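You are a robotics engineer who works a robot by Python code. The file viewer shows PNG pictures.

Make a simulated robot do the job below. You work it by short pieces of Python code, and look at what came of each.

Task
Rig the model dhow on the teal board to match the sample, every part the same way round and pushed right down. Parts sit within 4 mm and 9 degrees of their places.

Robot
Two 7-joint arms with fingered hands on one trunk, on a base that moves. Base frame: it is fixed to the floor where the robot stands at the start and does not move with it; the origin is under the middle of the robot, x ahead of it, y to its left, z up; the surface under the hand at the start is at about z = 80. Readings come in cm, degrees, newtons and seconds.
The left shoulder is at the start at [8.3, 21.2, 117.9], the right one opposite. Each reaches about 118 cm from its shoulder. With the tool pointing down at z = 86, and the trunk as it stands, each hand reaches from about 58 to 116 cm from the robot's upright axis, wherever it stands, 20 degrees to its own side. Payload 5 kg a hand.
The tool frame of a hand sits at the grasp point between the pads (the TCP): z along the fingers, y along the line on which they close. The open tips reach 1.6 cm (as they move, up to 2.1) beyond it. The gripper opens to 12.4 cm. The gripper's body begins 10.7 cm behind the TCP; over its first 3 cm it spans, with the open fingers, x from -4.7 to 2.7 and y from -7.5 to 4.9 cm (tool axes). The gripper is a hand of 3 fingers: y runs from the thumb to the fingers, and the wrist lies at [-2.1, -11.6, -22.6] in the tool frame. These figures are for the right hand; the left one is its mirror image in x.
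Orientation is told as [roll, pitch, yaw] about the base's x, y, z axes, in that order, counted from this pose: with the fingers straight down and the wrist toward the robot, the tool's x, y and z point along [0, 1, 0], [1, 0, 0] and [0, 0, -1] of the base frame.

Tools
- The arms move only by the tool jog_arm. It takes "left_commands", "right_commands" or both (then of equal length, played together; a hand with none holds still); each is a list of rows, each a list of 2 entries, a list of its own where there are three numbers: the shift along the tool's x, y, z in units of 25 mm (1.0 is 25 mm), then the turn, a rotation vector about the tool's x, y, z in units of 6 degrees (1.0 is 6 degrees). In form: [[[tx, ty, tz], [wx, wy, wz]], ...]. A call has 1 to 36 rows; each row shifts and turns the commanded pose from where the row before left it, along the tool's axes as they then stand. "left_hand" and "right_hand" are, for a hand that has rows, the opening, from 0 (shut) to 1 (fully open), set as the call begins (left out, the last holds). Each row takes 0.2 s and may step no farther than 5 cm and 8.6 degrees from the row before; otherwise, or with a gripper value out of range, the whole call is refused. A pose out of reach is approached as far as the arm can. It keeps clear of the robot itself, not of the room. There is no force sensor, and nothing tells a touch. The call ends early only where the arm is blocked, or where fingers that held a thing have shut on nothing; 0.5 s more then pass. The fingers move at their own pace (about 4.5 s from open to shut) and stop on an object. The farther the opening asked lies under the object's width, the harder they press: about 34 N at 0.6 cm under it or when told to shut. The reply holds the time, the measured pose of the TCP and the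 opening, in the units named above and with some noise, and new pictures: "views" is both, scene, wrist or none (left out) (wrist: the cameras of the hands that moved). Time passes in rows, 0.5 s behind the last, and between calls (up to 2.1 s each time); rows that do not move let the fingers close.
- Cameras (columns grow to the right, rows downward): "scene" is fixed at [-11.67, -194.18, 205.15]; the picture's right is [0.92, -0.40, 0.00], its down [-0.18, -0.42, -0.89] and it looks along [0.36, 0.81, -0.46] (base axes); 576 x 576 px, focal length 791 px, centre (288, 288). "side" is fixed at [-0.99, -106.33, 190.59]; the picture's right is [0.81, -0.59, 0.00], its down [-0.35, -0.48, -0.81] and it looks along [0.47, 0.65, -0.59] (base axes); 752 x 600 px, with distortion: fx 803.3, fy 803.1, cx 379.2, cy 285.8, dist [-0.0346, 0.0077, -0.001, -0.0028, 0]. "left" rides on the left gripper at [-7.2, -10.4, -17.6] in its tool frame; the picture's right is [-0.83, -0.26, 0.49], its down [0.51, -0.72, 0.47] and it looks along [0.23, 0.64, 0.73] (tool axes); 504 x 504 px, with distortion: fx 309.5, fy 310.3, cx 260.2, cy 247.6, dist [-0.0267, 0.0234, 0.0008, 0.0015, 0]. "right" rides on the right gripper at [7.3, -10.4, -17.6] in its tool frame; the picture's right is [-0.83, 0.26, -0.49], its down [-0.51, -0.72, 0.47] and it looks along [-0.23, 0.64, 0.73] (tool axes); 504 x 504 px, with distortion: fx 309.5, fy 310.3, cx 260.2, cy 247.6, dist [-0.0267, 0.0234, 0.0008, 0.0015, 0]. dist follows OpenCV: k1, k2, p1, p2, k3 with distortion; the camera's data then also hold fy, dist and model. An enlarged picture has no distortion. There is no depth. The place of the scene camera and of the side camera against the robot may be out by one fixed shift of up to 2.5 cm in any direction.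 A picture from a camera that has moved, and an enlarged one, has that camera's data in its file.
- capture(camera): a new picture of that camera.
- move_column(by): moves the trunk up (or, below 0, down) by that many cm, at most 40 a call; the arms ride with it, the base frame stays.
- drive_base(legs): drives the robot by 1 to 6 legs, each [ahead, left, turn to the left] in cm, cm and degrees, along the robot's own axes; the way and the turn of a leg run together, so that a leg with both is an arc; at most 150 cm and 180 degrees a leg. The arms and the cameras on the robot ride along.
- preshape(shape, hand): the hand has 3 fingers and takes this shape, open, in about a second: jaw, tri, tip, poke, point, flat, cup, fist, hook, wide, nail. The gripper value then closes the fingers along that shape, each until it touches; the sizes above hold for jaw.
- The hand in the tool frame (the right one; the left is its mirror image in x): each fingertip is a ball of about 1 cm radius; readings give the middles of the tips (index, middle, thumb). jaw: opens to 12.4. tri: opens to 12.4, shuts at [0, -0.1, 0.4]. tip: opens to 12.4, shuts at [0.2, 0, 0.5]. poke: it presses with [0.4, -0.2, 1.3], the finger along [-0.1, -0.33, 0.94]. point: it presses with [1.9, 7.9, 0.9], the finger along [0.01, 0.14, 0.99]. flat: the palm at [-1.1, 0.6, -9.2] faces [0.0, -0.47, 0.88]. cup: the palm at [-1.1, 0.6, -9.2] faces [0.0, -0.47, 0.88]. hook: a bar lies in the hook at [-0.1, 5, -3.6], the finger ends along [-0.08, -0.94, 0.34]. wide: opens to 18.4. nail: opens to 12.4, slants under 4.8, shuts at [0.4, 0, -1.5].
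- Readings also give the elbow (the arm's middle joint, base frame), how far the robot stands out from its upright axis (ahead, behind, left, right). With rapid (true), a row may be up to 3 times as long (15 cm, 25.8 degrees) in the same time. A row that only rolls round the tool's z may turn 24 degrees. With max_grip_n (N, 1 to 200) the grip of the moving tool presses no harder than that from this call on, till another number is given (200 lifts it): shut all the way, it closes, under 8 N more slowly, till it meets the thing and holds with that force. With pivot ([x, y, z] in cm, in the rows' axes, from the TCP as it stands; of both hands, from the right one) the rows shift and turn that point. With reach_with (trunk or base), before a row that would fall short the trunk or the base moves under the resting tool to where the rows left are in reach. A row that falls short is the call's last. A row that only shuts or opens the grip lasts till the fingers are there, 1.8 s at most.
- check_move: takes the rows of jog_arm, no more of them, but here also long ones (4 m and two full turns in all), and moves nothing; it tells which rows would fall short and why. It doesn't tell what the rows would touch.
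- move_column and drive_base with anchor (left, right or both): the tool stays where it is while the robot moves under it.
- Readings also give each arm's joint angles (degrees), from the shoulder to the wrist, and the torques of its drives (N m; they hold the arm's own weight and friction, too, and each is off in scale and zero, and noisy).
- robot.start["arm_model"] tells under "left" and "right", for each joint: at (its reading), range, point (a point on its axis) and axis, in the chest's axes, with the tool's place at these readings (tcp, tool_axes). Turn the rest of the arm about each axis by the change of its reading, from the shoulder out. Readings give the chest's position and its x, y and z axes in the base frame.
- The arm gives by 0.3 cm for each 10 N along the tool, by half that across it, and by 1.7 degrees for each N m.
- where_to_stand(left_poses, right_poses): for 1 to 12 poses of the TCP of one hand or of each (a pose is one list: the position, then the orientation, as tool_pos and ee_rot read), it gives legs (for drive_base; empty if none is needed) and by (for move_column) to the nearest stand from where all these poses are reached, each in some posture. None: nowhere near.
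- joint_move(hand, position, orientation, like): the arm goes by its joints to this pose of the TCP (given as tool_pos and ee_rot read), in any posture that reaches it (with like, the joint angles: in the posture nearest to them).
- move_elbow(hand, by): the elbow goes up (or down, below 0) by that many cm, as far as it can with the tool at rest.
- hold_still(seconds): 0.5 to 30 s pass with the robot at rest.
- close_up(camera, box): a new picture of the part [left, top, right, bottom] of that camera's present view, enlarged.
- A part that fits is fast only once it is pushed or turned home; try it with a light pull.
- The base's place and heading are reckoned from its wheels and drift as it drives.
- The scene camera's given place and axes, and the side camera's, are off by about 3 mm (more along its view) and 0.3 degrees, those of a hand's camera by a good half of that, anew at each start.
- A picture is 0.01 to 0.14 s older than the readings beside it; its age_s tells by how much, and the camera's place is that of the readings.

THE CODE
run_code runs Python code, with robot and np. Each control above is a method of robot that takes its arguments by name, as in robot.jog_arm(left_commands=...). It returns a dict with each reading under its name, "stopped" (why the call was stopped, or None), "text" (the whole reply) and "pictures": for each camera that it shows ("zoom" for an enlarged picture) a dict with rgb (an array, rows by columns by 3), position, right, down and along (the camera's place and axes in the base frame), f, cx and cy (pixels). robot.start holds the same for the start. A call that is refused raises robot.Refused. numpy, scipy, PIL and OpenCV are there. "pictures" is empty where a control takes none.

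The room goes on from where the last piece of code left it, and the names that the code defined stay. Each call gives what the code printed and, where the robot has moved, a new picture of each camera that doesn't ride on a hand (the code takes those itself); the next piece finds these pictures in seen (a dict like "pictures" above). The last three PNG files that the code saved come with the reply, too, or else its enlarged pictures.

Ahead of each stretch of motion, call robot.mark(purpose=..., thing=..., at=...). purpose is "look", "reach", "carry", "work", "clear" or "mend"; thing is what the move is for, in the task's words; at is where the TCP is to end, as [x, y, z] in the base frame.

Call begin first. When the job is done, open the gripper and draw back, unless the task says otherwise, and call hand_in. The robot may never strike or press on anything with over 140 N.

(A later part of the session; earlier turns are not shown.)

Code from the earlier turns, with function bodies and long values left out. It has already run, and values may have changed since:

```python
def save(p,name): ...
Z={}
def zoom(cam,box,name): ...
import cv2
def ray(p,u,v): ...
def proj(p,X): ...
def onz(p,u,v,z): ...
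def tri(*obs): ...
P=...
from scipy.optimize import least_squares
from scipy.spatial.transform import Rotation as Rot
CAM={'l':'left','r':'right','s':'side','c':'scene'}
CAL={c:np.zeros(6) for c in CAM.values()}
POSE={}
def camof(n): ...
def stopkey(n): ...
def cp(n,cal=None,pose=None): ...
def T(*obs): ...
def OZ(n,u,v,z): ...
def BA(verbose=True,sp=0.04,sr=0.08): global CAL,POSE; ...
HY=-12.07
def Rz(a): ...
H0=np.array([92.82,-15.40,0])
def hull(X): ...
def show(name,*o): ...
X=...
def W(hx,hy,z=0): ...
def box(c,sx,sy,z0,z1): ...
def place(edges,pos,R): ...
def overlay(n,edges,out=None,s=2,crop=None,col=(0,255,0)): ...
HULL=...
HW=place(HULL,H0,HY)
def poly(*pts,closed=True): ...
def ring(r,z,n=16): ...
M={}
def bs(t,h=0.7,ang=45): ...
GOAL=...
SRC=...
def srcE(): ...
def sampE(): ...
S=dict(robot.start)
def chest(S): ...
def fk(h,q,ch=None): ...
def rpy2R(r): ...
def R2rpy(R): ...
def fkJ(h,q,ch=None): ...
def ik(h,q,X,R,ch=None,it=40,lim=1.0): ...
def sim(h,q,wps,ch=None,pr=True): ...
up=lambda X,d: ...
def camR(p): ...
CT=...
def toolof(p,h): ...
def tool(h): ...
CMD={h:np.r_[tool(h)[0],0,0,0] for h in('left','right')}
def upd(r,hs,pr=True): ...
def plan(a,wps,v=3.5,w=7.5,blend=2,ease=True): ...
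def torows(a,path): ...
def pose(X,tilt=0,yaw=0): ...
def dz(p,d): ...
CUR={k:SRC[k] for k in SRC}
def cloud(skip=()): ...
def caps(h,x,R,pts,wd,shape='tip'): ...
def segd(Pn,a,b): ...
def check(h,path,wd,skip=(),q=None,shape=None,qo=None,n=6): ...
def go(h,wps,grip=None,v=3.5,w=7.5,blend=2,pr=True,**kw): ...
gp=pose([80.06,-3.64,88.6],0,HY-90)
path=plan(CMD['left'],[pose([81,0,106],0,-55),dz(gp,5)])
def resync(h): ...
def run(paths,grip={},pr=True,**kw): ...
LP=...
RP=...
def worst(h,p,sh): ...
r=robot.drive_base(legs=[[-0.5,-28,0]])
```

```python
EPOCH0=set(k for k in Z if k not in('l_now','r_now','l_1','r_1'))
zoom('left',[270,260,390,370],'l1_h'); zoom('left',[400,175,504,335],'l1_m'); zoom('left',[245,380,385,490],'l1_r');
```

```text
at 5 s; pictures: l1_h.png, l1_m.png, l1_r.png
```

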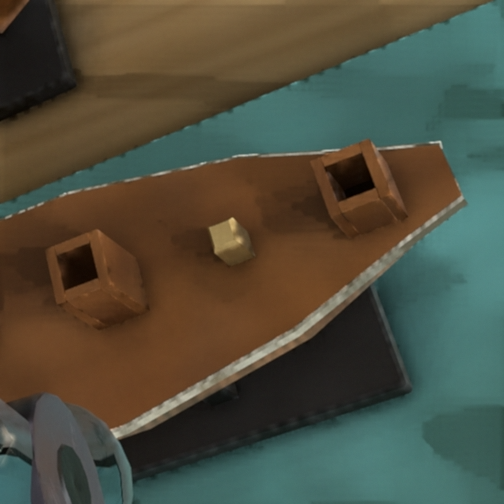

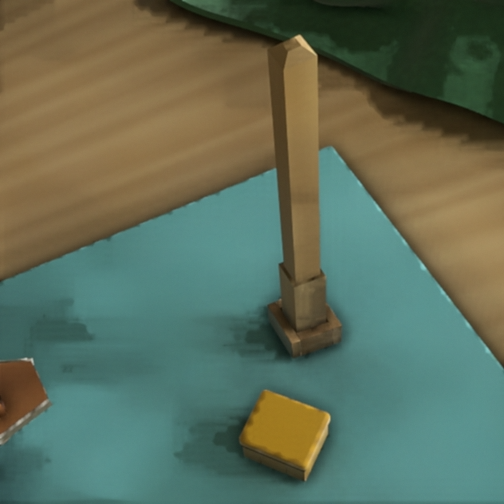

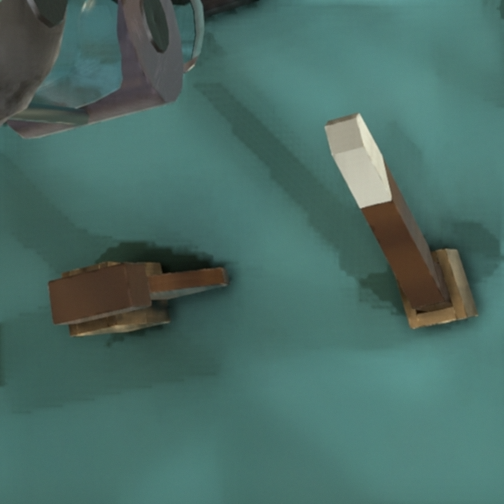

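```python
zoom('side',[420,235,560,355],'s1_h'); zoom('side',[290,215,430,315],'s1_l'); zoom('side',[370,295,495,395],'s1_r');
```

```text
at 5 s; pictures: s1_h.png, s1_l.png, s1_r.png
```

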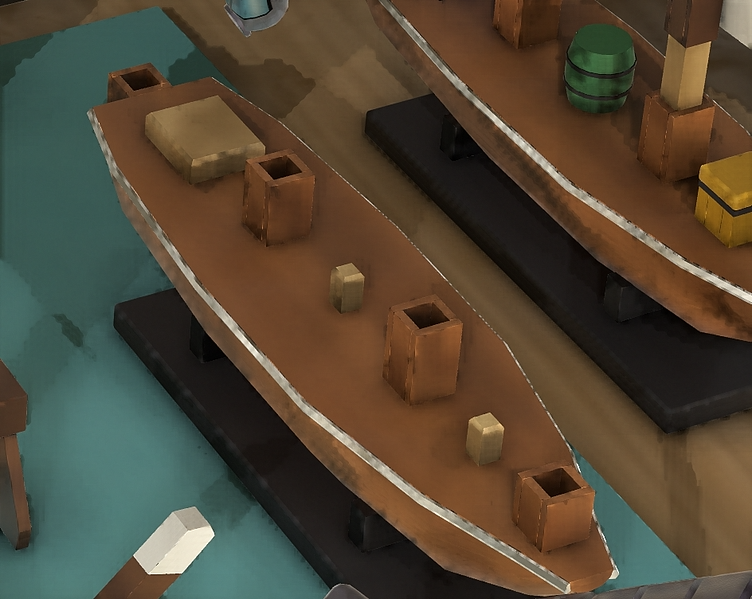

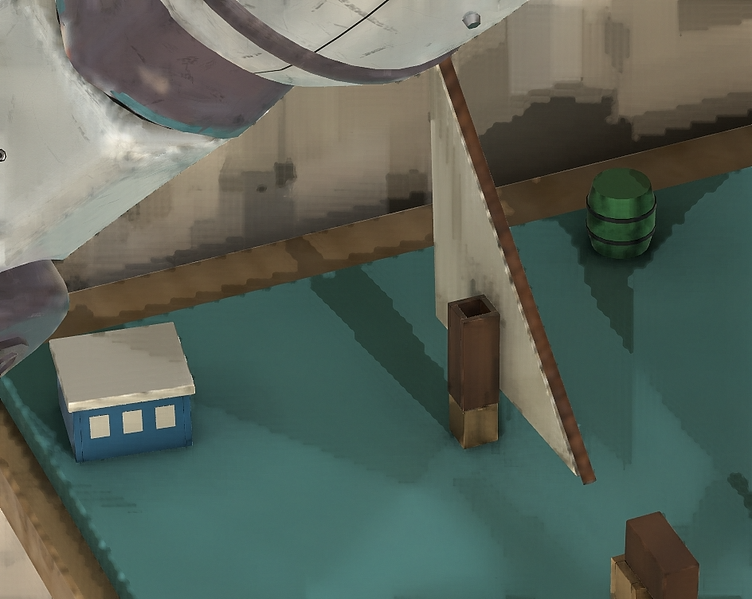

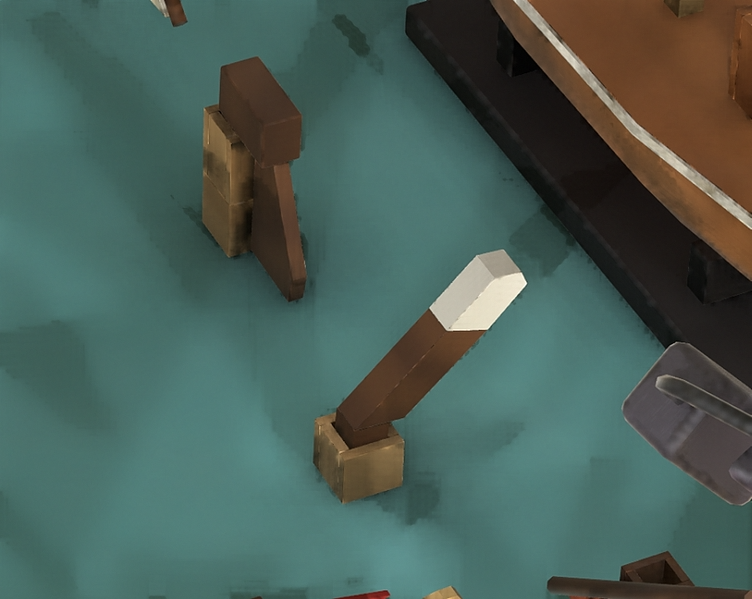

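```python
zoom('right',[0,30,140,175],'r1_m'); zoom('left',[90,380,240,500],'l1_s'); zoom('side',[370,225,445,285],'s1_b');
```

```text
at 5 s; pictures: r1_m.png, l1_s.png, s1_b.png
```

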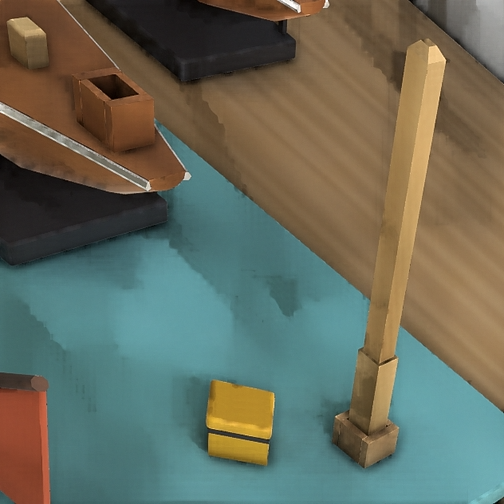

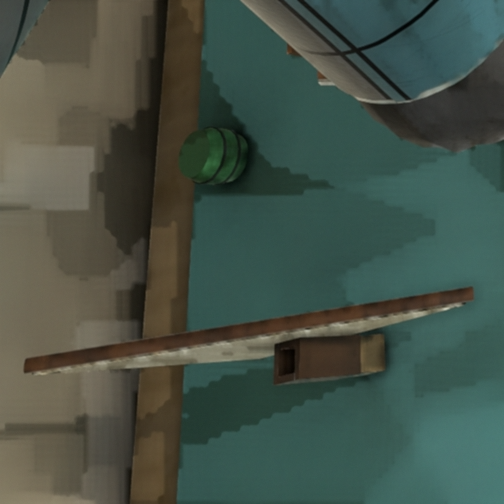

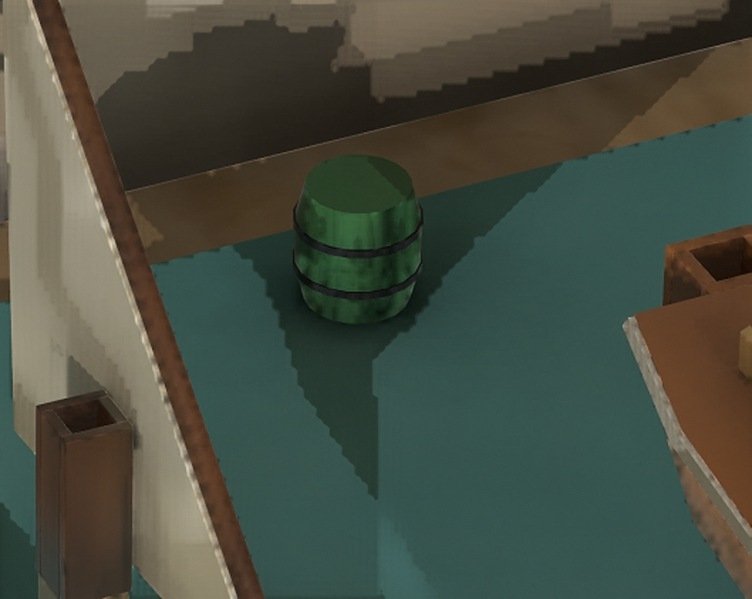

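```python
def add(k,*o): P.setdefault(k,[]).extend(o)
add('mn_fs',('l1_h',46,248),('s1_h',437,293)); add('mn_fb',('l1_h',97,229),('s1_h',463,324)); add('mn_nb',('l1_h',109,287),('s1_h',415,336)); add('mn_ns',('l1_h',57,305),('s1_h',390,307))
add('bw_fs',('l1_h',310,161),('s1_h',567,459),('r1_m',117,67)); add('bw_fb',('l1_h',370,139),('s1_h',596,491),('r1_m',153,98)); add('bw_nb',('l1_h',391,195),('s1_h',546,506),('r1_m',109,106)); add('bw_ns',('l1_h',331,217),('s1_h',518,473),('r1_m',75,74))
add('peg2',('l1_h',225,233),('s1_h',486,419),('r1_m',27,22)); add('peg1',('s1_h',347,268))
add('mz_fs',('s1_h',293,148)); add('mz_fb',('s1_h',315,175)); add('mz_nb',('s1_h',270,186)); add('mz_ns',('s1_h',248,159))
add('st_fs',('s1_h',152,63)); add('st_ns',('s1_h',108,72))
add('main_tip',('l1_m',295,39),('r1_m',425,41))
add('hold_nr',('r1_m',365,468))
add('ru_fl',('l1_r',49,281),('s1_r',257,56)); add('ru_nl',('l1_r',53,324),('s1_r',222,66)); add('ru_fr',('l1_r',122,264),('s1_r',302,114)); add('ru_nr',('l1_r',128,310),('s1_r',265,124))
add('bow_w',('l1_r',360,208),('s1_r',429,308))
add('yard_lo',('l1_s',472,294),('s1_l',589,481))
add('wsl_a',('l_sail',163,234),('c_p2',364,172),('l1_s',275,343),('s1_b',107,389))
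add('wsl_d',('l_sail',172,289),('c_p2',336,174),('l1_s',275,384),('s1_b',37,406))
add('wsl_b',('l_sail',210,224),('c_p2',372,184),('s1_b',132,425))
add('wsl_c',('l_sail',219,279),('c_p2',343,187),('s1_b',62,442))
add('yard_hi',('l1_s',27,366),('s1_l',442,52))
add('bar_top',('l_bar',155,226),('l1_s',194,155),('s1_b',358,184))
add('bowh_b',('r_bow',185,417),('c_p1',252,276),('s1_r',343,503))
add('bowh_t',('r_bow',120,326),('c_p1',243,222),('s1_r',314,420),('l1_r',411,329))
CAL['odo']=np.zeros(3); OC=np.array([0,-27.,0])
def odo(pos,R,cal=None):
    o=(cal or CAL)['odo']; Q=Rz(o[2]); return Q@(pos-OC)+OC+[o[0],o[1],0],Q@R
def cp(n,cal=None,pose=None):
    cal=cal or CAL; pose=POSE if pose is None else pose
    p=Z[n]; c=camof(n); q=dict(p); R=camR(p)
    pos=np.array(p['position'],float)+R@cal[c][:3]
    R2=R@cv2.Rodrigues(np.radians(cal[c][3:]))[0]
    if c in('side','scene'): pos=pos+cal['shift']
    elif n not in EPOCH0: pos,R2=odo(pos,R2,cal)
    k=stopkey(n)
    if k in pose:
        pos=pos+pose[k][:3]; R2=cv2.Rodrigues(np.radians(pose[k][3:]))[0]@R2
    q.update(position=pos,right=R2[:,0],down=R2[:,1],along=R2[:,2]); return q
def BA(verbose=True,sp=0.06,sr=0.08):
    global CAL,POSE
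    names=sorted({o[0] for v in P.values() for o in v})
    stops=sorted({stopkey(n) for n in names if n[0] in 'lr'})
    cs=['left','right','side','scene']; keys=list(P)
    ob=[(i,names.index(n),u,v) for i,k in enumerate(keys) for n,u,v in P[k]]
    pi=np.array([o[0] for o in ob]); ni=np.array([o[1] for o in ob]); uv=np.array([o[2:] for o in ob],float)
    f=np.array([Z[n]['f'] for n in names])[ni]
    xy=np.array([(lambda d:d[:2]/d[2])(np.linalg.solve(np.array([Z[names[j]][a] for a in('right','down','along')]).T,ray(Z[names[j]],u,v)[1])) for _,j,u,v in ob])
    def unpack(x):
        cal={c:x[6*i:6*i+6] for i,c in enumerate(cs)}; cal['shift']=x[24:27]; cal['odo']=x[27:30]
        return cal,{k:x[30+6*i:36+6*i] for i,k in enumerate(stops)}
    sig=np.r_[[.17]*6,[.17]*6,[.3,.3,.6,.3,.3,.3]*2,[1.5]*3,[1,1,1],([sp]*3+[sr]*3)*len(stops)]
    def res(x,det=False):
        cal,pose=unpack(x); C=[cp(n,cal,pose) for n in names]
        o=np.array([c['position'] for c in C])[ni]; R=np.array([[c['right'],c['down'],c['along']] for c in C])[ni]
        d=np.einsum('nij,ni->nj',R,np.c_[xy,np.ones(len(xy))]); d/=np.linalg.norm(d,axis=1)[:,None]
        Mx=np.eye(3)-d[:,:,None]*d[:,None,:]; w=np.ones(len(d))
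        for _ in range(2):
            A=np.zeros((len(keys),3,3)); b=np.zeros((len(keys),3)); np.add.at(A,pi,Mx*w[:,None,None]); np.add.at(b,pi,np.einsum('nij,nj->ni',Mx,o)*w[:,None])
            X=np.linalg.solve(A,b[...,None])[...,0]; w=(f/np.linalg.norm(X[pi]-o,axis=1))**2
        Y=np.einsum('nij,nj->ni',R,X[pi]-o); e=(Y[:,:2]/Y[:,2:]-xy)*f[:,None]
        if det: return {k:(X[i],np.round(np.linalg.norm(e[pi==i],axis=1),1)) for i,k in enumerate(keys)}
        return np.r_[e.ravel()/1.5,x/sig]
    x0=np.r_[np.concatenate([CAL[c] for c in cs]),CAL['shift'],CAL['odo'],np.concatenate([POSE.get(k,np.zeros(6)) for k in stops])]
    s=least_squares(res,x0,loss='soft_l1',f_scale=2)
    CAL,POSE=unpack(s.x); D=res(s.x,True); print(CAL); print([(k[0][0],v) for k,v in POSE.items()])
    for k,v in D.items():
        if verbose or v[1].max()>4: print(k,hull(v[0]),v[1])
    return D
D=BA()
```

```text
{'left': array([ 0.  ,  0.02,  0.09,  0.04, -0.05, -0.03]), 'right': array([ 0.06,  0.01, -0.06,  0.05, -0.02, -0.01]), 'side': array([-0.05,  0.04, -0.13, -0.08, -0.21,  0.01]), 'scene': array([ 0.02, -0.07,  0.22,  0.05,  0.26,  0.22]), 'shift': array([-0.5 ,  1.43,  0.63]), 'odo': array([ 0.12, -0.62,  0.22])}
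[('l', array([ 0.01,  0.  , -0.02,  0.01, -0.03, -0.02])), ('l', array([-0.  , -0.  ,  0.01, -0.01,  0.01,  0.02])), ('r', array([-0.01, -0.01,  0.01,  0.05,  0.01,  0.02])), ('r', array([ 0.  ,  0.  ,  0.  , -0.05, -0.02, -0.02]))]
mz_fs [ 1.01 12.76 93.35] [1.3 4.8 1.2 1. ]
mz_fb [ 1.03 10.8  93.24] [0.4 0.5 0.6 0.7]
mz_nb [-1.05 10.96 93.17] [0.8 0.5 1.2 0.7]
mz_ns [-1.07 12.89 93.29] [1.3 2.8 0.6 0.5]
st_fs [ 1.06 25.46 89.98] [1.1 1.4 1.1 0.7]
st_ns [-1.11 25.5  90.01] [0.3 1.3 0.6 0.8]
ru_fl [-14.22  10.56  89.01] [0.5 1.1 0.4 2.5 1. ]
ru_fr [-14.22   7.08  89.  ] [0.4 0.8 0.3 0.8 0.6]
ru_nr [-15.67   7.11  89.01] [0.3 1.4 1.  2.7 1.4]
ru_nl [-15.64  10.58  89.  ] [2.1 1.2 0.3 1.  1.2]
miz_tip [-25.83 -24.91  99.38] [0.8 0.8 1.2]
main_tip [  0.94 -24.91 105.37] [0.4 0.6 1.8 3.3 2.9]
pen_tip [-19.93 -11.02  84.65] [0.1 0.4 0.5]
stand_c [-4.31 -8.06 82.11] [0.4 0.3 0.6]
scab_fs [21.66 31.96 91.5 ] [0.2 0.3]
scab_ns [16.91 31.8  91.63] [2.1 2.2]
scab_nb [16.75 26.35 91.82] [1.3 0.6 1.3]
smiz_tip [ 19.16  22.6  105.84] [0.4 0.4]
spen_tip [ 19.36  15.66 111.44] [0. 0.]
sign_tl [ 23.4    6.38 104.88] [0.5 1.4]
sign_br [ 23.79  -4.64 101.65] [0.8 2.8]
ssail_c [20.29 16.73 95.62] [0.3 0.3]
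sred_c [20.26 28.59 92.53] [0.5 0.6]
mn_fs [ 1.13  1.05 93.6 ] [1.8 1.5 0.9 1.6 0.9]
mn_fb [ 1.08 -1.08 93.56] [0.3 0.8 0.7 0.1 0.4]
mn_ns [-1.07  1.04 93.59] [1.6 2.6 1.3 0.9 0.7]
mn_nb [-1.13 -1.   93.48] [4.2 1.  0.6 2.4]
bw_fs [ 1.15 -8.9  92.4 ] [0.9 1.1 2.1 1.6 0.8 0.7]
bw_fb [  1.06 -11.08  92.48] [1.  0.5 0.9 1.5 0.8 0.9]
bw_nb [ -1.16 -11.04  92.46] [1.8 0.6 3.  1.6 1.  0.4]
bw_ns [-1.08 -8.93 92.48] [0.8 0.3 0.8 1.  0.6 2.4]
hold_nr [ -0.03 -26.03  81.96] [1.  1.3 1.3 1. ]
hold2_nr [-26.94 -26.08  81.99] [1.5 1.6 0.7]
red_c [-14.95 -22.76  84.  ] [1.  0.6 0.9]
bow_w [-14.17  -2.4   87.69] [0.8 0.3 0.5 0.1 0.5]
bow_t [-11.3   -3.66  88.88] [0.4 0.8 0.7]
cab_fl [-25.16  35.38  85.04] [0.6 0.5 0.2]
cab_fr [-25.93  30.64  85.12] [1.5 1.6]
yard_lo [-13.73  17.9   85.2 ] [0.6 0.8 1.  0.8]
peg1 [-0.04  5.98 91.86] [1.  1.4 0.7 0.6]
peg2 [-0.09 -5.08 91.95] [2.1 0.9 1.  1.8 0.7 1.5]
wsl_a [-14.04  27.65  88.3 ] [1.1 2.1 1.  1.3]
wsl_d [-15.69  27.72  88.27] [0.5 0.7 2.3 0.1]
wsl_b [-14.09  26.06  88.36] [1.  0.2 0.6]
wsl_c [-15.72  26.18  88.29] [2.  1.2 1.5]
yard_hi [-13.4   33.78  96.75] [13.1  5.7]
bar_top [-3.15 37.44 84.96] [3.8 0.5 2.6]
bowh_b [-18.01  -4.15  81.91] [0.2 0.3 0. ]
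bowh_t [-18.01  -1.91  83.76] [0.3 0.7 0.7 0.6]
at 5 s; pictures: none, as the robot has not moved
```

```python
del P['yard_hi']
def toolof(p,h):
    R=camR(p)@CT[h][1].T; return odo(np.array(p['position'])-R@CT[h][0],R)
def chest(S): return odo(np.array(S['chest position']),np.array(S['chest axes']).T)
resync('left'); resync('right')
def mark(purpose,thing,p): robot.mark(purpose=purpose,thing=thing,at=[round(float(a),1) for a in p[:3]])
SRC['rudder']=(W(-14.95,9.88,87.0),HY+180); CUR['rudder']=SRC['rudder']
M['rudder']=box((0,1.05),1.45,3.5,0,2.0)+poly((0,1.3,0),(0,2.8,0),(0,4.4,-4.0),(0,4.4,-4.8),(0,1.3,-4.8))+box((0,0),1.2,1.2,-2.2,0)
gp=pose(W(-14.94,8.83,88.85),0,HY-90)
path=plan(CMD['left'],[pose([80.3,-5.5,101],0,-85),dz(gp,4.5)])
check('left',path,5.5)
print(robot.check_move(left_commands=torows(CMD['left'],path))['text'])
mark('reach','rudder',gp)
r=run({'left':path})
save(Z['l_now'],'a.png'); zoom('left',[220,260,380,420],'l2_r'); overlay('l2_r',srcE())
```

```text
rows 15 ikerr 0.02 q [  89   31  -29   73   86 -109  -70] elb [45. 16. 98.] [('rudder', (3.3, 'idx', 14)), ('bowsprit', (7.5, 'idx', 14)), ('white', (8.5, 'thumb', 14)), ('hull', (9.8, 'thumb', 14)), ('table', (9.8, 'idx', 14)), ('cabin', (15.3, 'fore', 14))]
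every row is in reach
left fingertips at the last pose, as now bent (base frame): [[79.2, -7.0, 92.8], [81.4, -3.1, 99.0], [80.9, 0.5, 92.9]]
left stopped None t 8.6 cmd [  80.06   -3.64   93.35    0.      0.   -102.07] 
  cam-tool [80.05 -3.59 93.3 ] [  -0.01   -0.41 -102.26] read [80.12, -3.29, 93.29] [0.1, -0.3, -102.5] 
  w 5.51 tips [[0.06, 3.77, 0.51], [1.25, -0.48, -5.76], [0.04, -4.01, 0.4]] 
  q [92.3, 35.2, -38.3, 73.3, 93.2, -102.8, -70.1] tq [42.71, 9.18, 15.41, 5.77, 1.24, 0.47, -0.15] elbow [44.64, 19.53, 100.94] hy 24.1 chest [6.02, -27.26, 119.08]
at 9 s; pictures: scene, side, a.png, l2_r.png, o_l2_r.png
```

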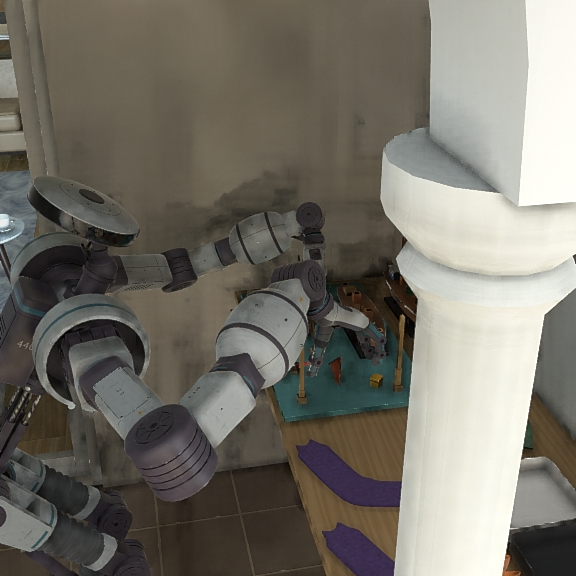

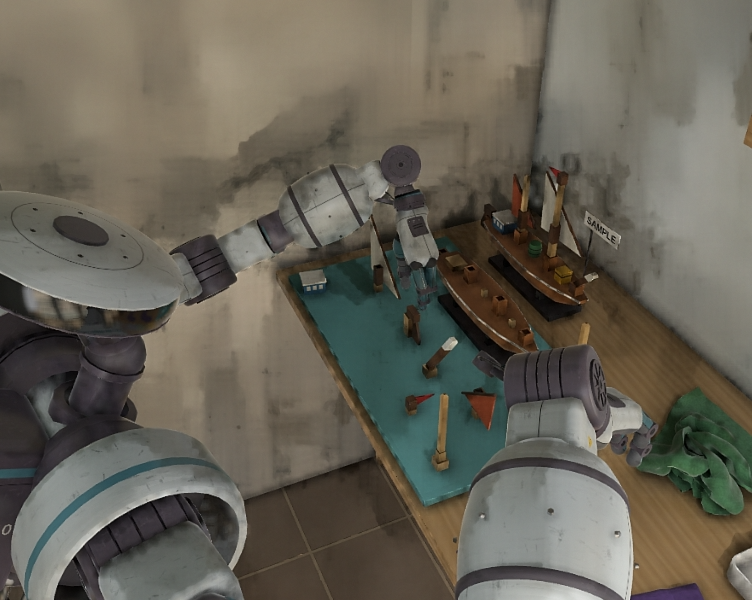

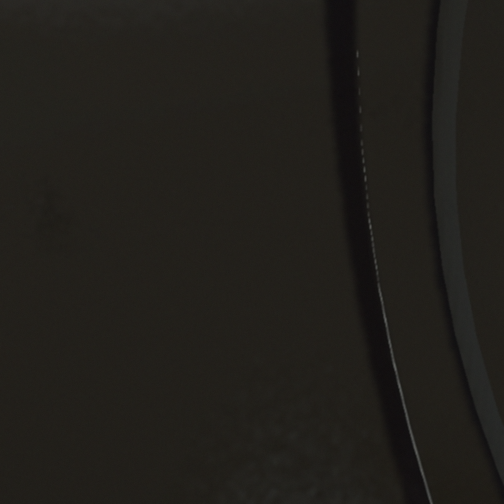

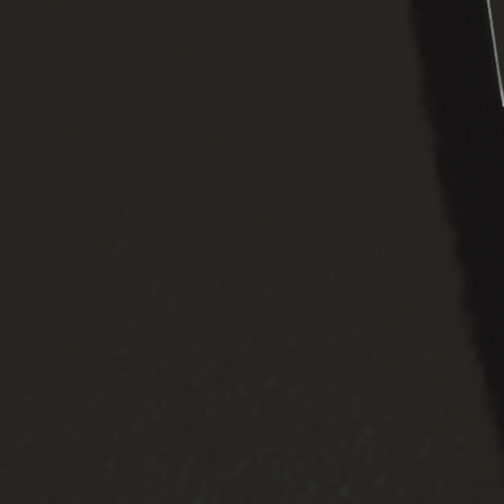

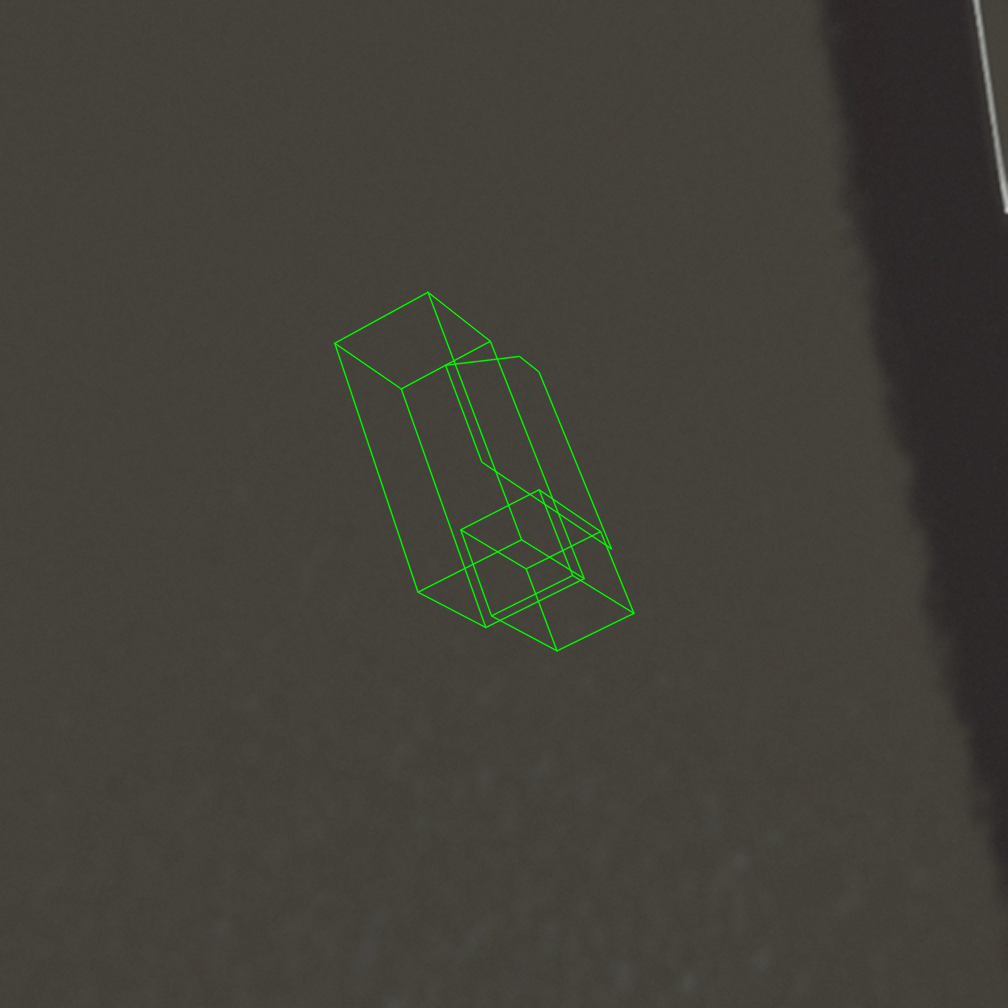

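```python
def tipE(h,n,which=(0,2)):
    x,R=tool(h); q=cp(n); E=[]
    for i in which:
        c=x+R@np.array(S[h+'_fingertips'][i]); d=c-q['position']; d/=np.linalg.norm(d); a=np.cross(d,[0,0,1]); a/=np.linalg.norm(a); b=np.cross(d,a)
        E+=poly(*[c+a*np.cos(t)+b*np.sin(t) for t in np.arange(20)*np.pi/10])
    return E
def look(cam,X,size,name):
    """enlarged picture about world point X, size in cm"""
    k=[a for a,b in CAM.items() if b==cam][0]
    if k in 'lr': tool(cam); q=cp(k+'_now')
    else: q=cp(k+'_0')
    u,v=proj(q,X); dist=(np.array(X)-q['position'])@q['along']; Hh,Ww=q['rgb'].shape[:2]
    s=max(size*q['f']/dist/2,Hh/12); sw=s*Ww/Hh
    u=np.clip(u,sw,Ww-sw); v=np.clip(v,s,Hh-s)
    return zoom(cam,[float(u-sw),float(v-s),float(u+sw),float(v+s)],name)
def curE(skip=()): return sum([place(M[k],*CUR[k]) for k in CUR if k not in skip],[])
look('side',[80,-3.6,92],20,'s2'); overlay('s2',curE()+tipE('left','s2'))
```

```text
at 9 s; pictures: s2.png, o_s2.png
```

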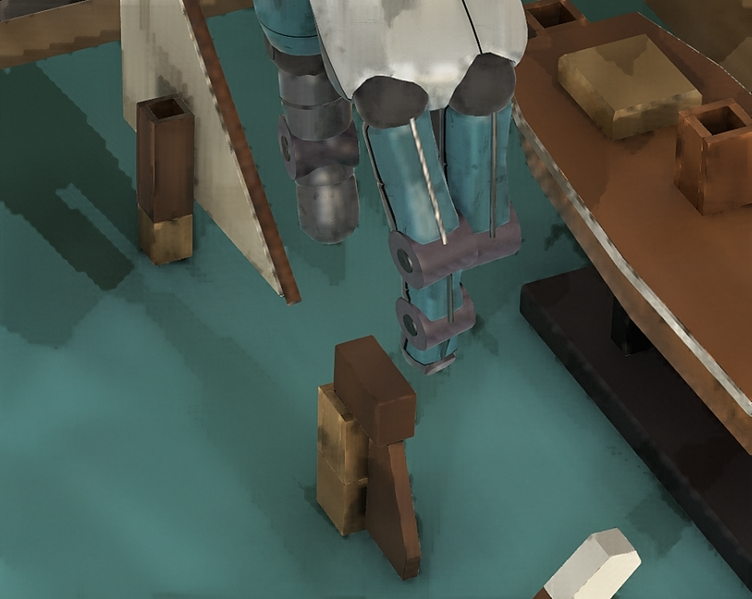

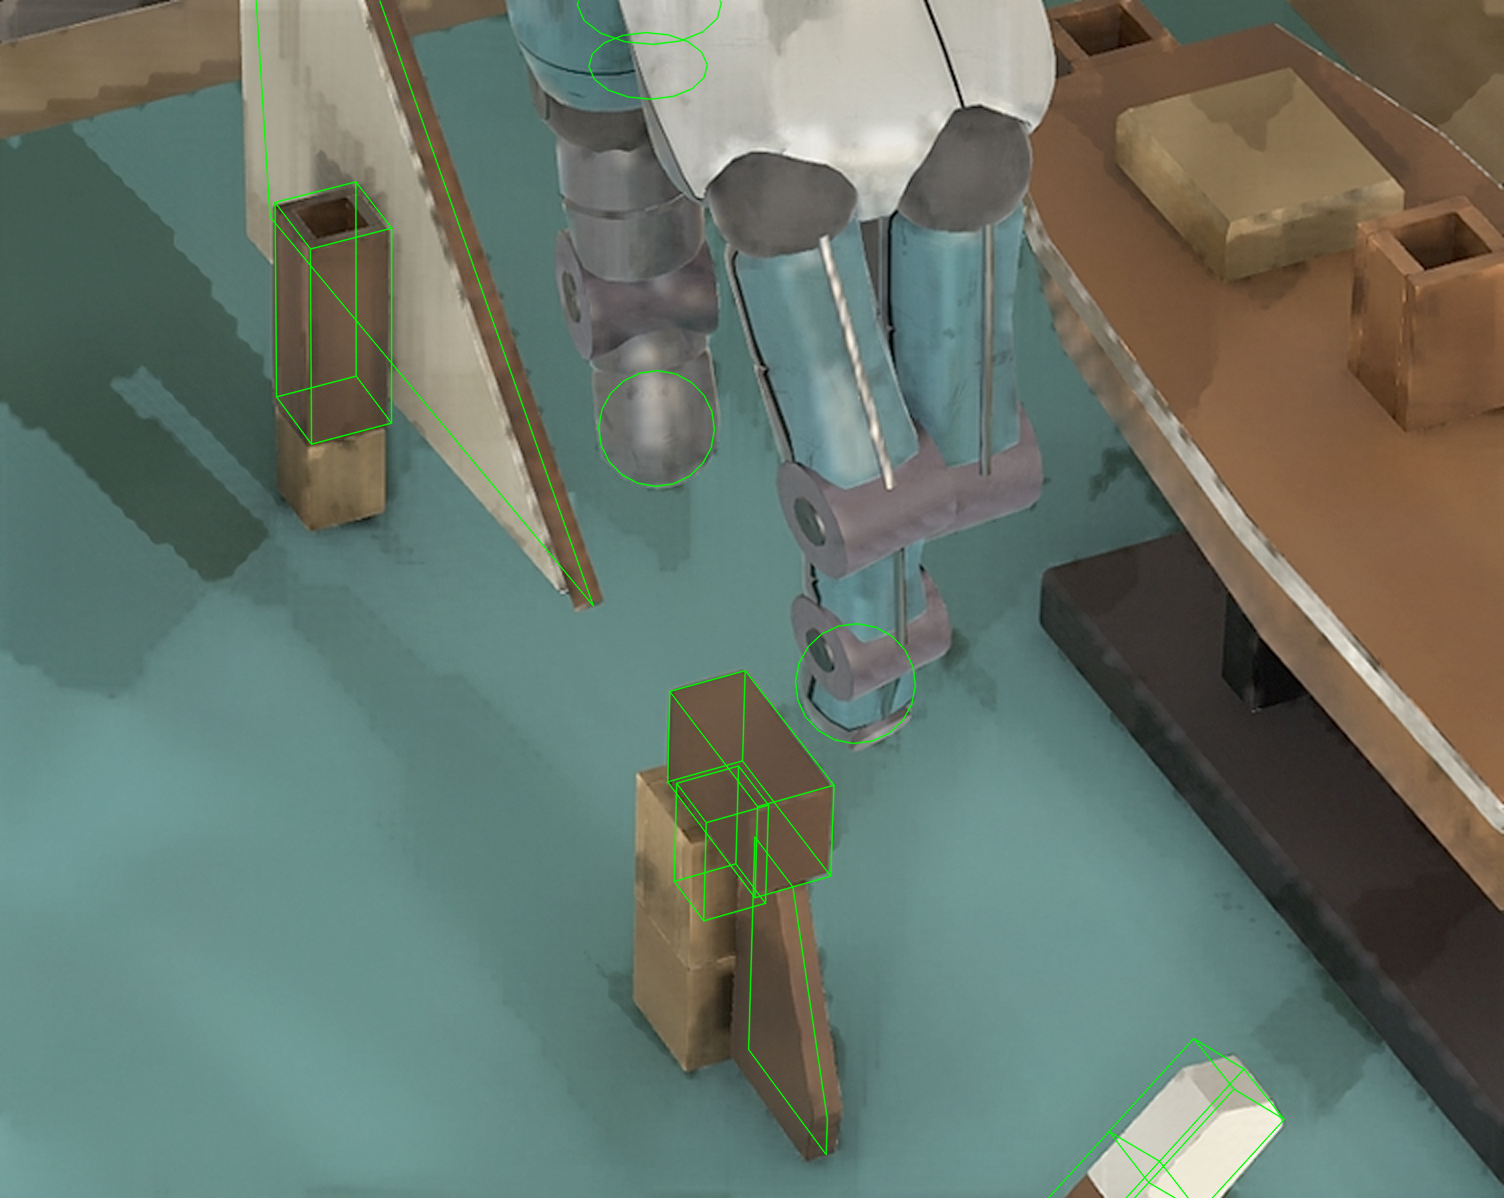

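```python
def grip(h,val,n=1,**kw): return run({h:np.array([CMD[h]]*n)},{h:val},**kw)
gp=pose(W(-14.99,8.72,88.87),0,HY-90)
go('left',[gp],v=1.3,pr=False)
grip('left',0,max_grip_n=20)
look('side',[80,-3.6,89],15,'s2'); overlay('s2',curE()+tipE('left','s2'),crop=[220,130,520,480],s=3)
```

```text
left stopped None t 12.0 cmd [  79.98   -3.74   88.87    0.      0.   -102.07] 
  cam-tool [79.87 -3.52 88.85] [   0.04   -0.26 -102.17] read [80.08, -3.35, 88.91] [0.1, -0.2, -102.3] 
  w 2.98 tips [[-0.17, 2.3, 0.52], [1.28, -0.4, -6.36], [0.02, -2.71, 0.3]] 
  q [89.2, 35.1, -38.5, 73.0, 91.7, -100.4, -72.4] tq [42.28, 10.21, 13.25, 6.97, 1.32, 0.38, 0.05] elbow [43.68, 19.48, 98.88] hy 23.8 chest [6.0, -27.25, 119.08]
at 12 s; pictures: scene, side, s2.png, o_s2.png
```

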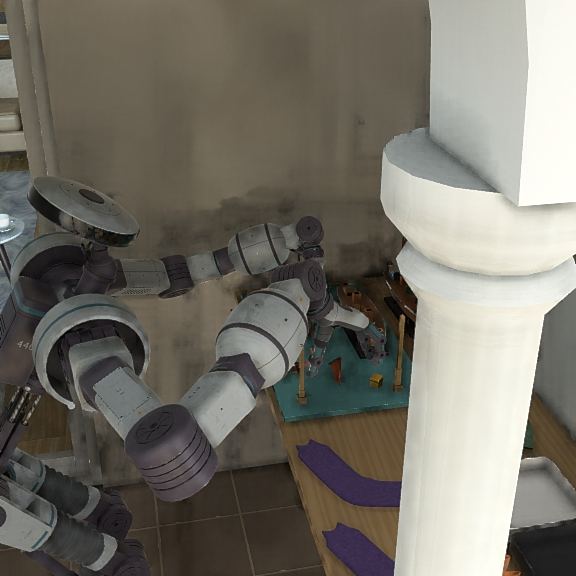

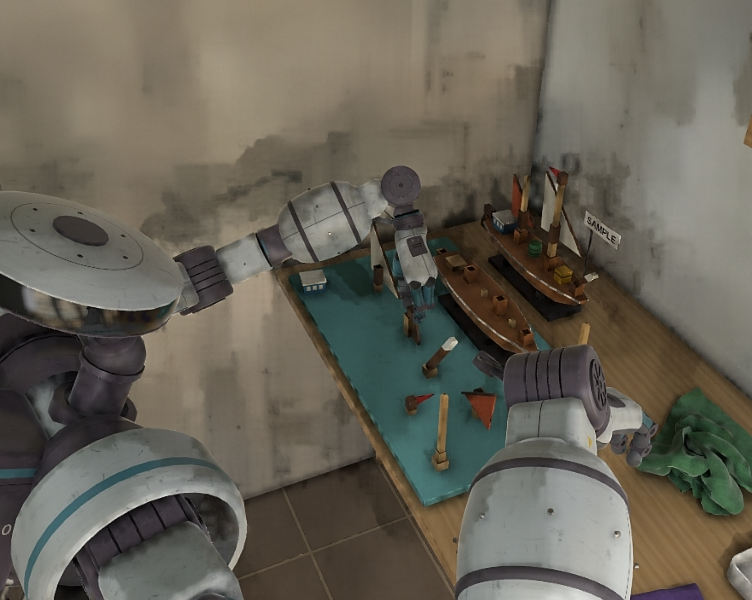

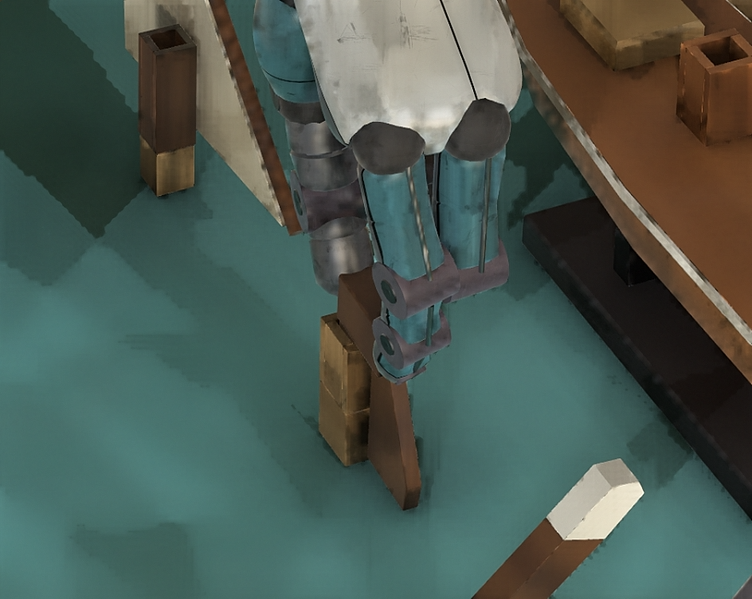

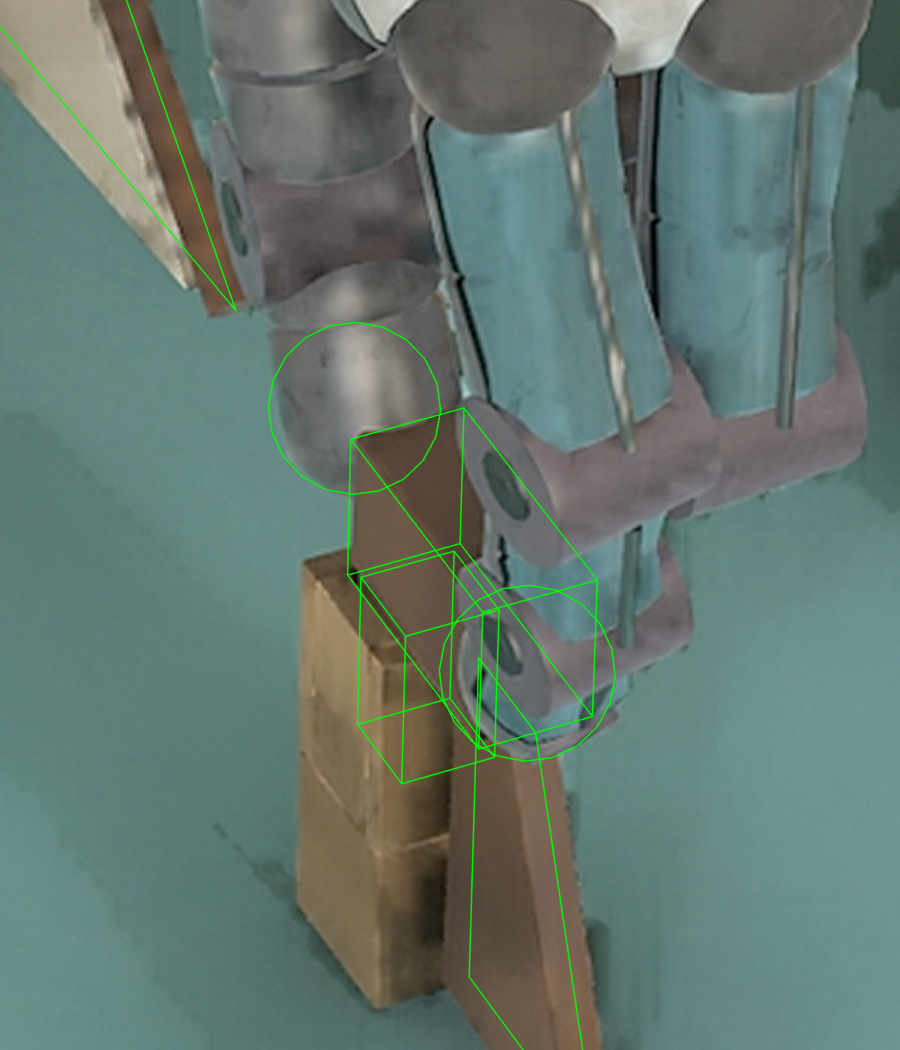

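```python
HELD={}
def attach(h,k,p=None):
    x,R=tool(h); pos,Q=p or CUR[k]; Q=Rz(Q) if np.isscalar(Q) else Q
    HELD[h]=[k,R.T@(pos-x),R.T@Q]; print('held',HELD[h][1])
def heldpose(h):
    x,R=tool(h); k,t,Q=HELD[h]; return x+R@t,R@Q
def heldE(h): return place(M[HELD[h][0]],*heldpose(h))
def toolfor(h,pos,yaw=HY):
    k,t,Q=HELD[h]; R=Rz(yaw)@Q.T; return np.r_[np.array(pos)-R@t,R2rpy(R)]
attach('left','rudder')
GOAL['rudder']=(-0.03,24.42,90.0)
dp=toolfor('left',W(*GOAL['rudder'])); print(dp)
p0=CMD['left']+[-0.07,0.15,0,0,0,0]
path=plan(CMD['left'],[(dz(p0,0.3),0.3),(dz(p0,3.5),1.1),pose(W(-13,10.5,98),0,-85),pose(W(-2,24,100),0,55),dz(dp,4.5)],w=8.3)
check('left',path,3,skip=['rudder'])
print(robot.check_move(left_commands=torows(CMD['left'],path))['text'])
```

```text
held [ 0.2  -0.98  1.85]
[98.29  9.39 91.85  0.04 -0.26 77.83]
rows 28 ikerr 0.02 q [ 104   21  -44   51   13 -107   83] elb [ 52.   8. 107.] [('hull', (4.4, 'thumb', 27)), ('table', (5.4, 'idx', 0)), ('bowsprit', (5.8, 'mid', 0)), ('white', (6.6, 'thumb', 0)), ('sample', (9.5, 'cam', 27)), ('cabin', (13.1, 'fore', 0))]
every row is in reach
left fingertips at the last pose, as now bent (base frame): [[99.1, 11.9, 95.8], [97.0, 9.4, 102.7], [97.8, 7.0, 96.0]]
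at 12 s; pictures: scene, side
```

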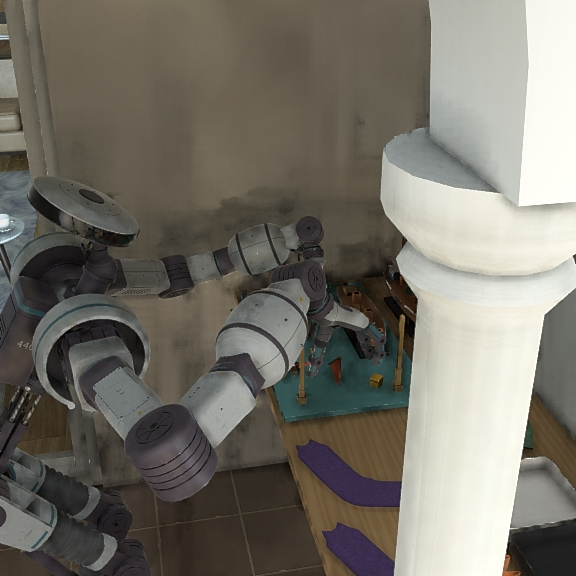

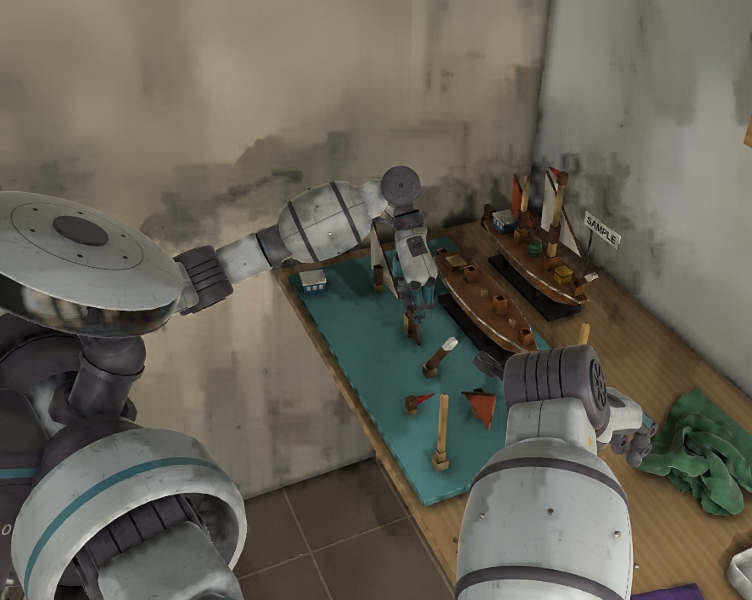

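```python
path=plan(CMD['left'],[(dz(p0,0.3),0.3),(dz(p0,3.5),1.1),pose(W(-13,10.5,98),0,-85),pose(W(-1.5,24.5,100),0,60),dz(dp,5.3)],w=8.3)
mark('carry','rudder',dp)
r=run({'left':path})
X=heldpose('left')[0]
look('left',X-[0,0,2],12,'l3'); overlay('l3',HW+heldE('left'))
look('side',X-[0,0,2],12,'s3'); overlay('s3',HW+heldE('left'),crop=[200,100,550,500],s=3)
save(Z['l3'],'l3b.png')
```

```text
STOPPED stopped in row 12 (left hand): the held thing left the tool; the commanded pose is now the measured one
left stopped stopped in row 12 (left hand): the held thing left the tool; the commanded pose is now the measured one t 14.9 cmd [ 85.63   0.38  98.45  -0.03   0.   -50.18] 
  cam-tool [85.63  0.37 98.43] [ -0.04   0.   -50.19] read [85.84, 0.63, 98.45] [0.0, 0.1, -50.4] 
  w 0.96 tips [[-0.25, 1.51, 0.56], [1.33, -0.43, -5.76], [-0.06, -1.67, 0.3]] 
  q [91.6, 40.8, -35.0, 81.8, 76.1, -84.4, -24.3] tq [41.43, 12.41, 16.18, 6.81, 0.89, 1.21, -0.14] elbow [42.16, 23.56, 101.65] hy 27.5 chest [6.02, -27.24, 118.91]
Traceback (most recent call last):
  File "code32", line 4, in <module>
    r=run({'left':path})
  File "code22", line 18, in run
    upd(r,list(paths),True); raise RuntimeError('stopped')
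                             ^^^^^^^^^^^^^^^^^^^^^^^^^^^^^
RuntimeError: stopped
at 15 s; pictures: scene, side
```

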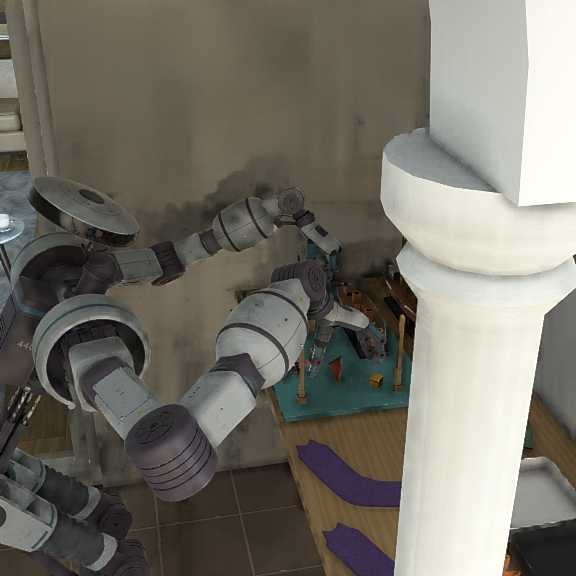

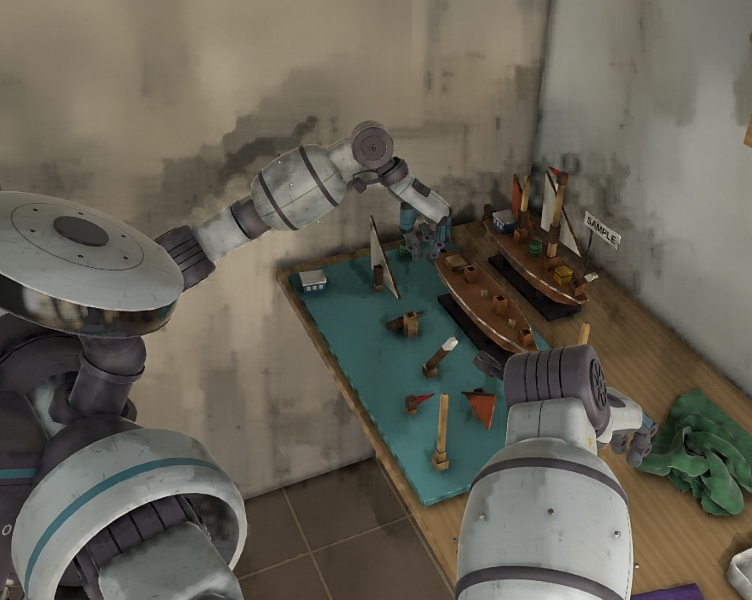

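```python
X=np.array([79,2,83.5])
look('side',X,12,'s4'); look('left',X,14,'l4'); save(Z['l_now'],'a.png')
```

```text
at 15 s; pictures: s4.png, l4.png, a.png
```

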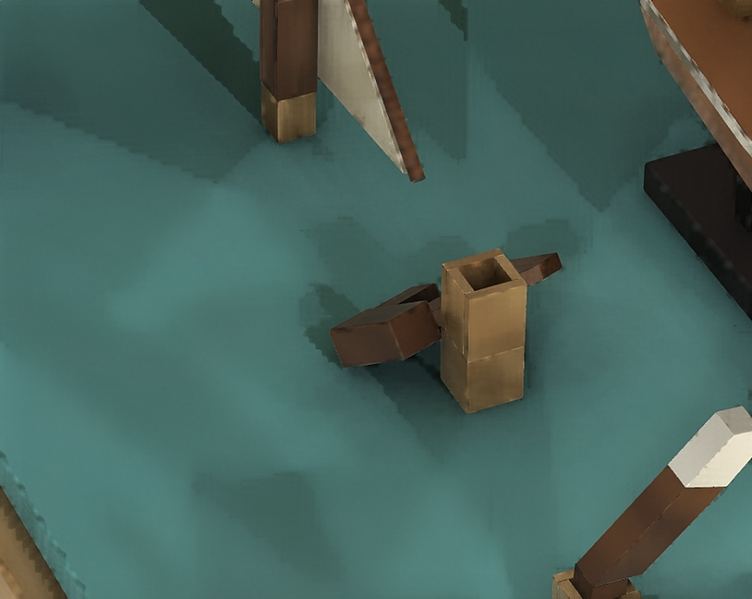

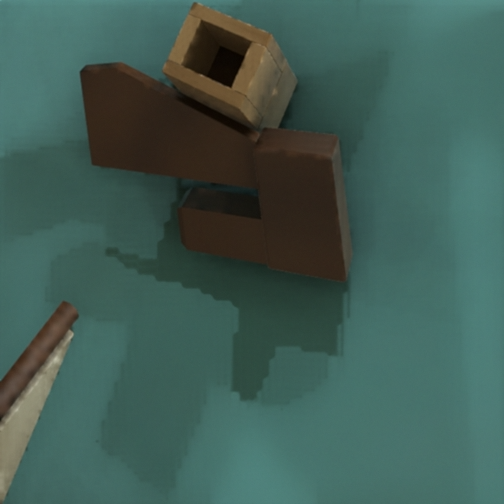

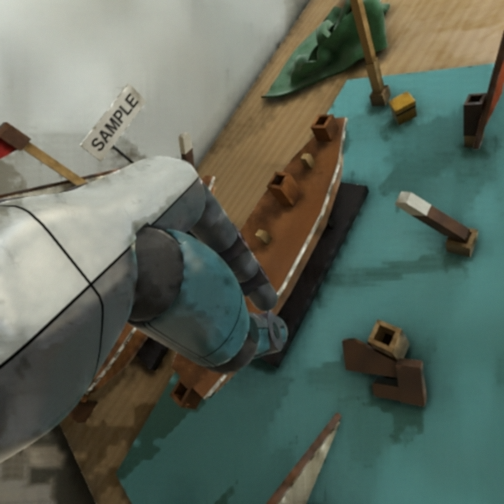

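```python
x,R=tool('left')
look('side',x+[0,0,3],14,'s5'); overlay('s5',tipE('left','s5',(0,1,2)),crop=[130,80,620,480],s=3)
look('left',x,8,'l5'); overlay('l5',tipE('left','l5',(0,1,2)))
look('scene',x+[0,0,3],14,'c5'); overlay('c5',tipE('left','c5',(0,1,2)),crop=[100,100,480,480],s=3)
for u,v,z in [(347,281,83.45),(333,148,83.45),(257,142,83.4),(265,268,83.4),(183,247,83.2),(181,209,83.2),(93,164,82.6),(81,72,82.6),(118,72,82.6),(193,3,87),(271,36,87),(247,101,87),(163,67,87)]: print(u,v,hull(OZ('l4',u,v,z)))
show('a',('l4',347,281),('s4',330,329)); show('b',('l4',333,148),('s4',389,320)); show('c',('l4',81,72),('s4',556,253))
```

```text
347 281 [-19.44  13.56  83.45]
333 148 [-17.99  10.52  83.45]
257 142 [-16.16  11.31  83.4 ]
265 268 [-17.58  14.33  83.4 ]
183 247 [-15.43  14.97  83.2 ]
181 209 [-14.98  14.06  83.2 ]
93 164 [-11.94  14.18  82.6 ]
81 72 [-10.31  11.74  82.6 ]
118 72 [-11.42  11.2   82.6 ]
193 3 [-14.01   8.96  87.  ]
271 36 [-16.2    8.96  87.  ]
247 101 [-16.3   10.83  87.  ]
163 67 [-13.99  10.98  87.  ]
a [76.76  1.86 83.28] [0.11, 0.11] hull [-19.32  13.52  83.28]
b [77.24 -1.07 85.39] [0.05, 0.05] hull [-18.23  10.76  85.39]
c [84.38 -1.37 85.2 ] [0.1, 0.1] hull [-11.19  11.96  85.2 ]
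at 15 s; pictures: o_l5.png, c5.png, o_c5.png
```

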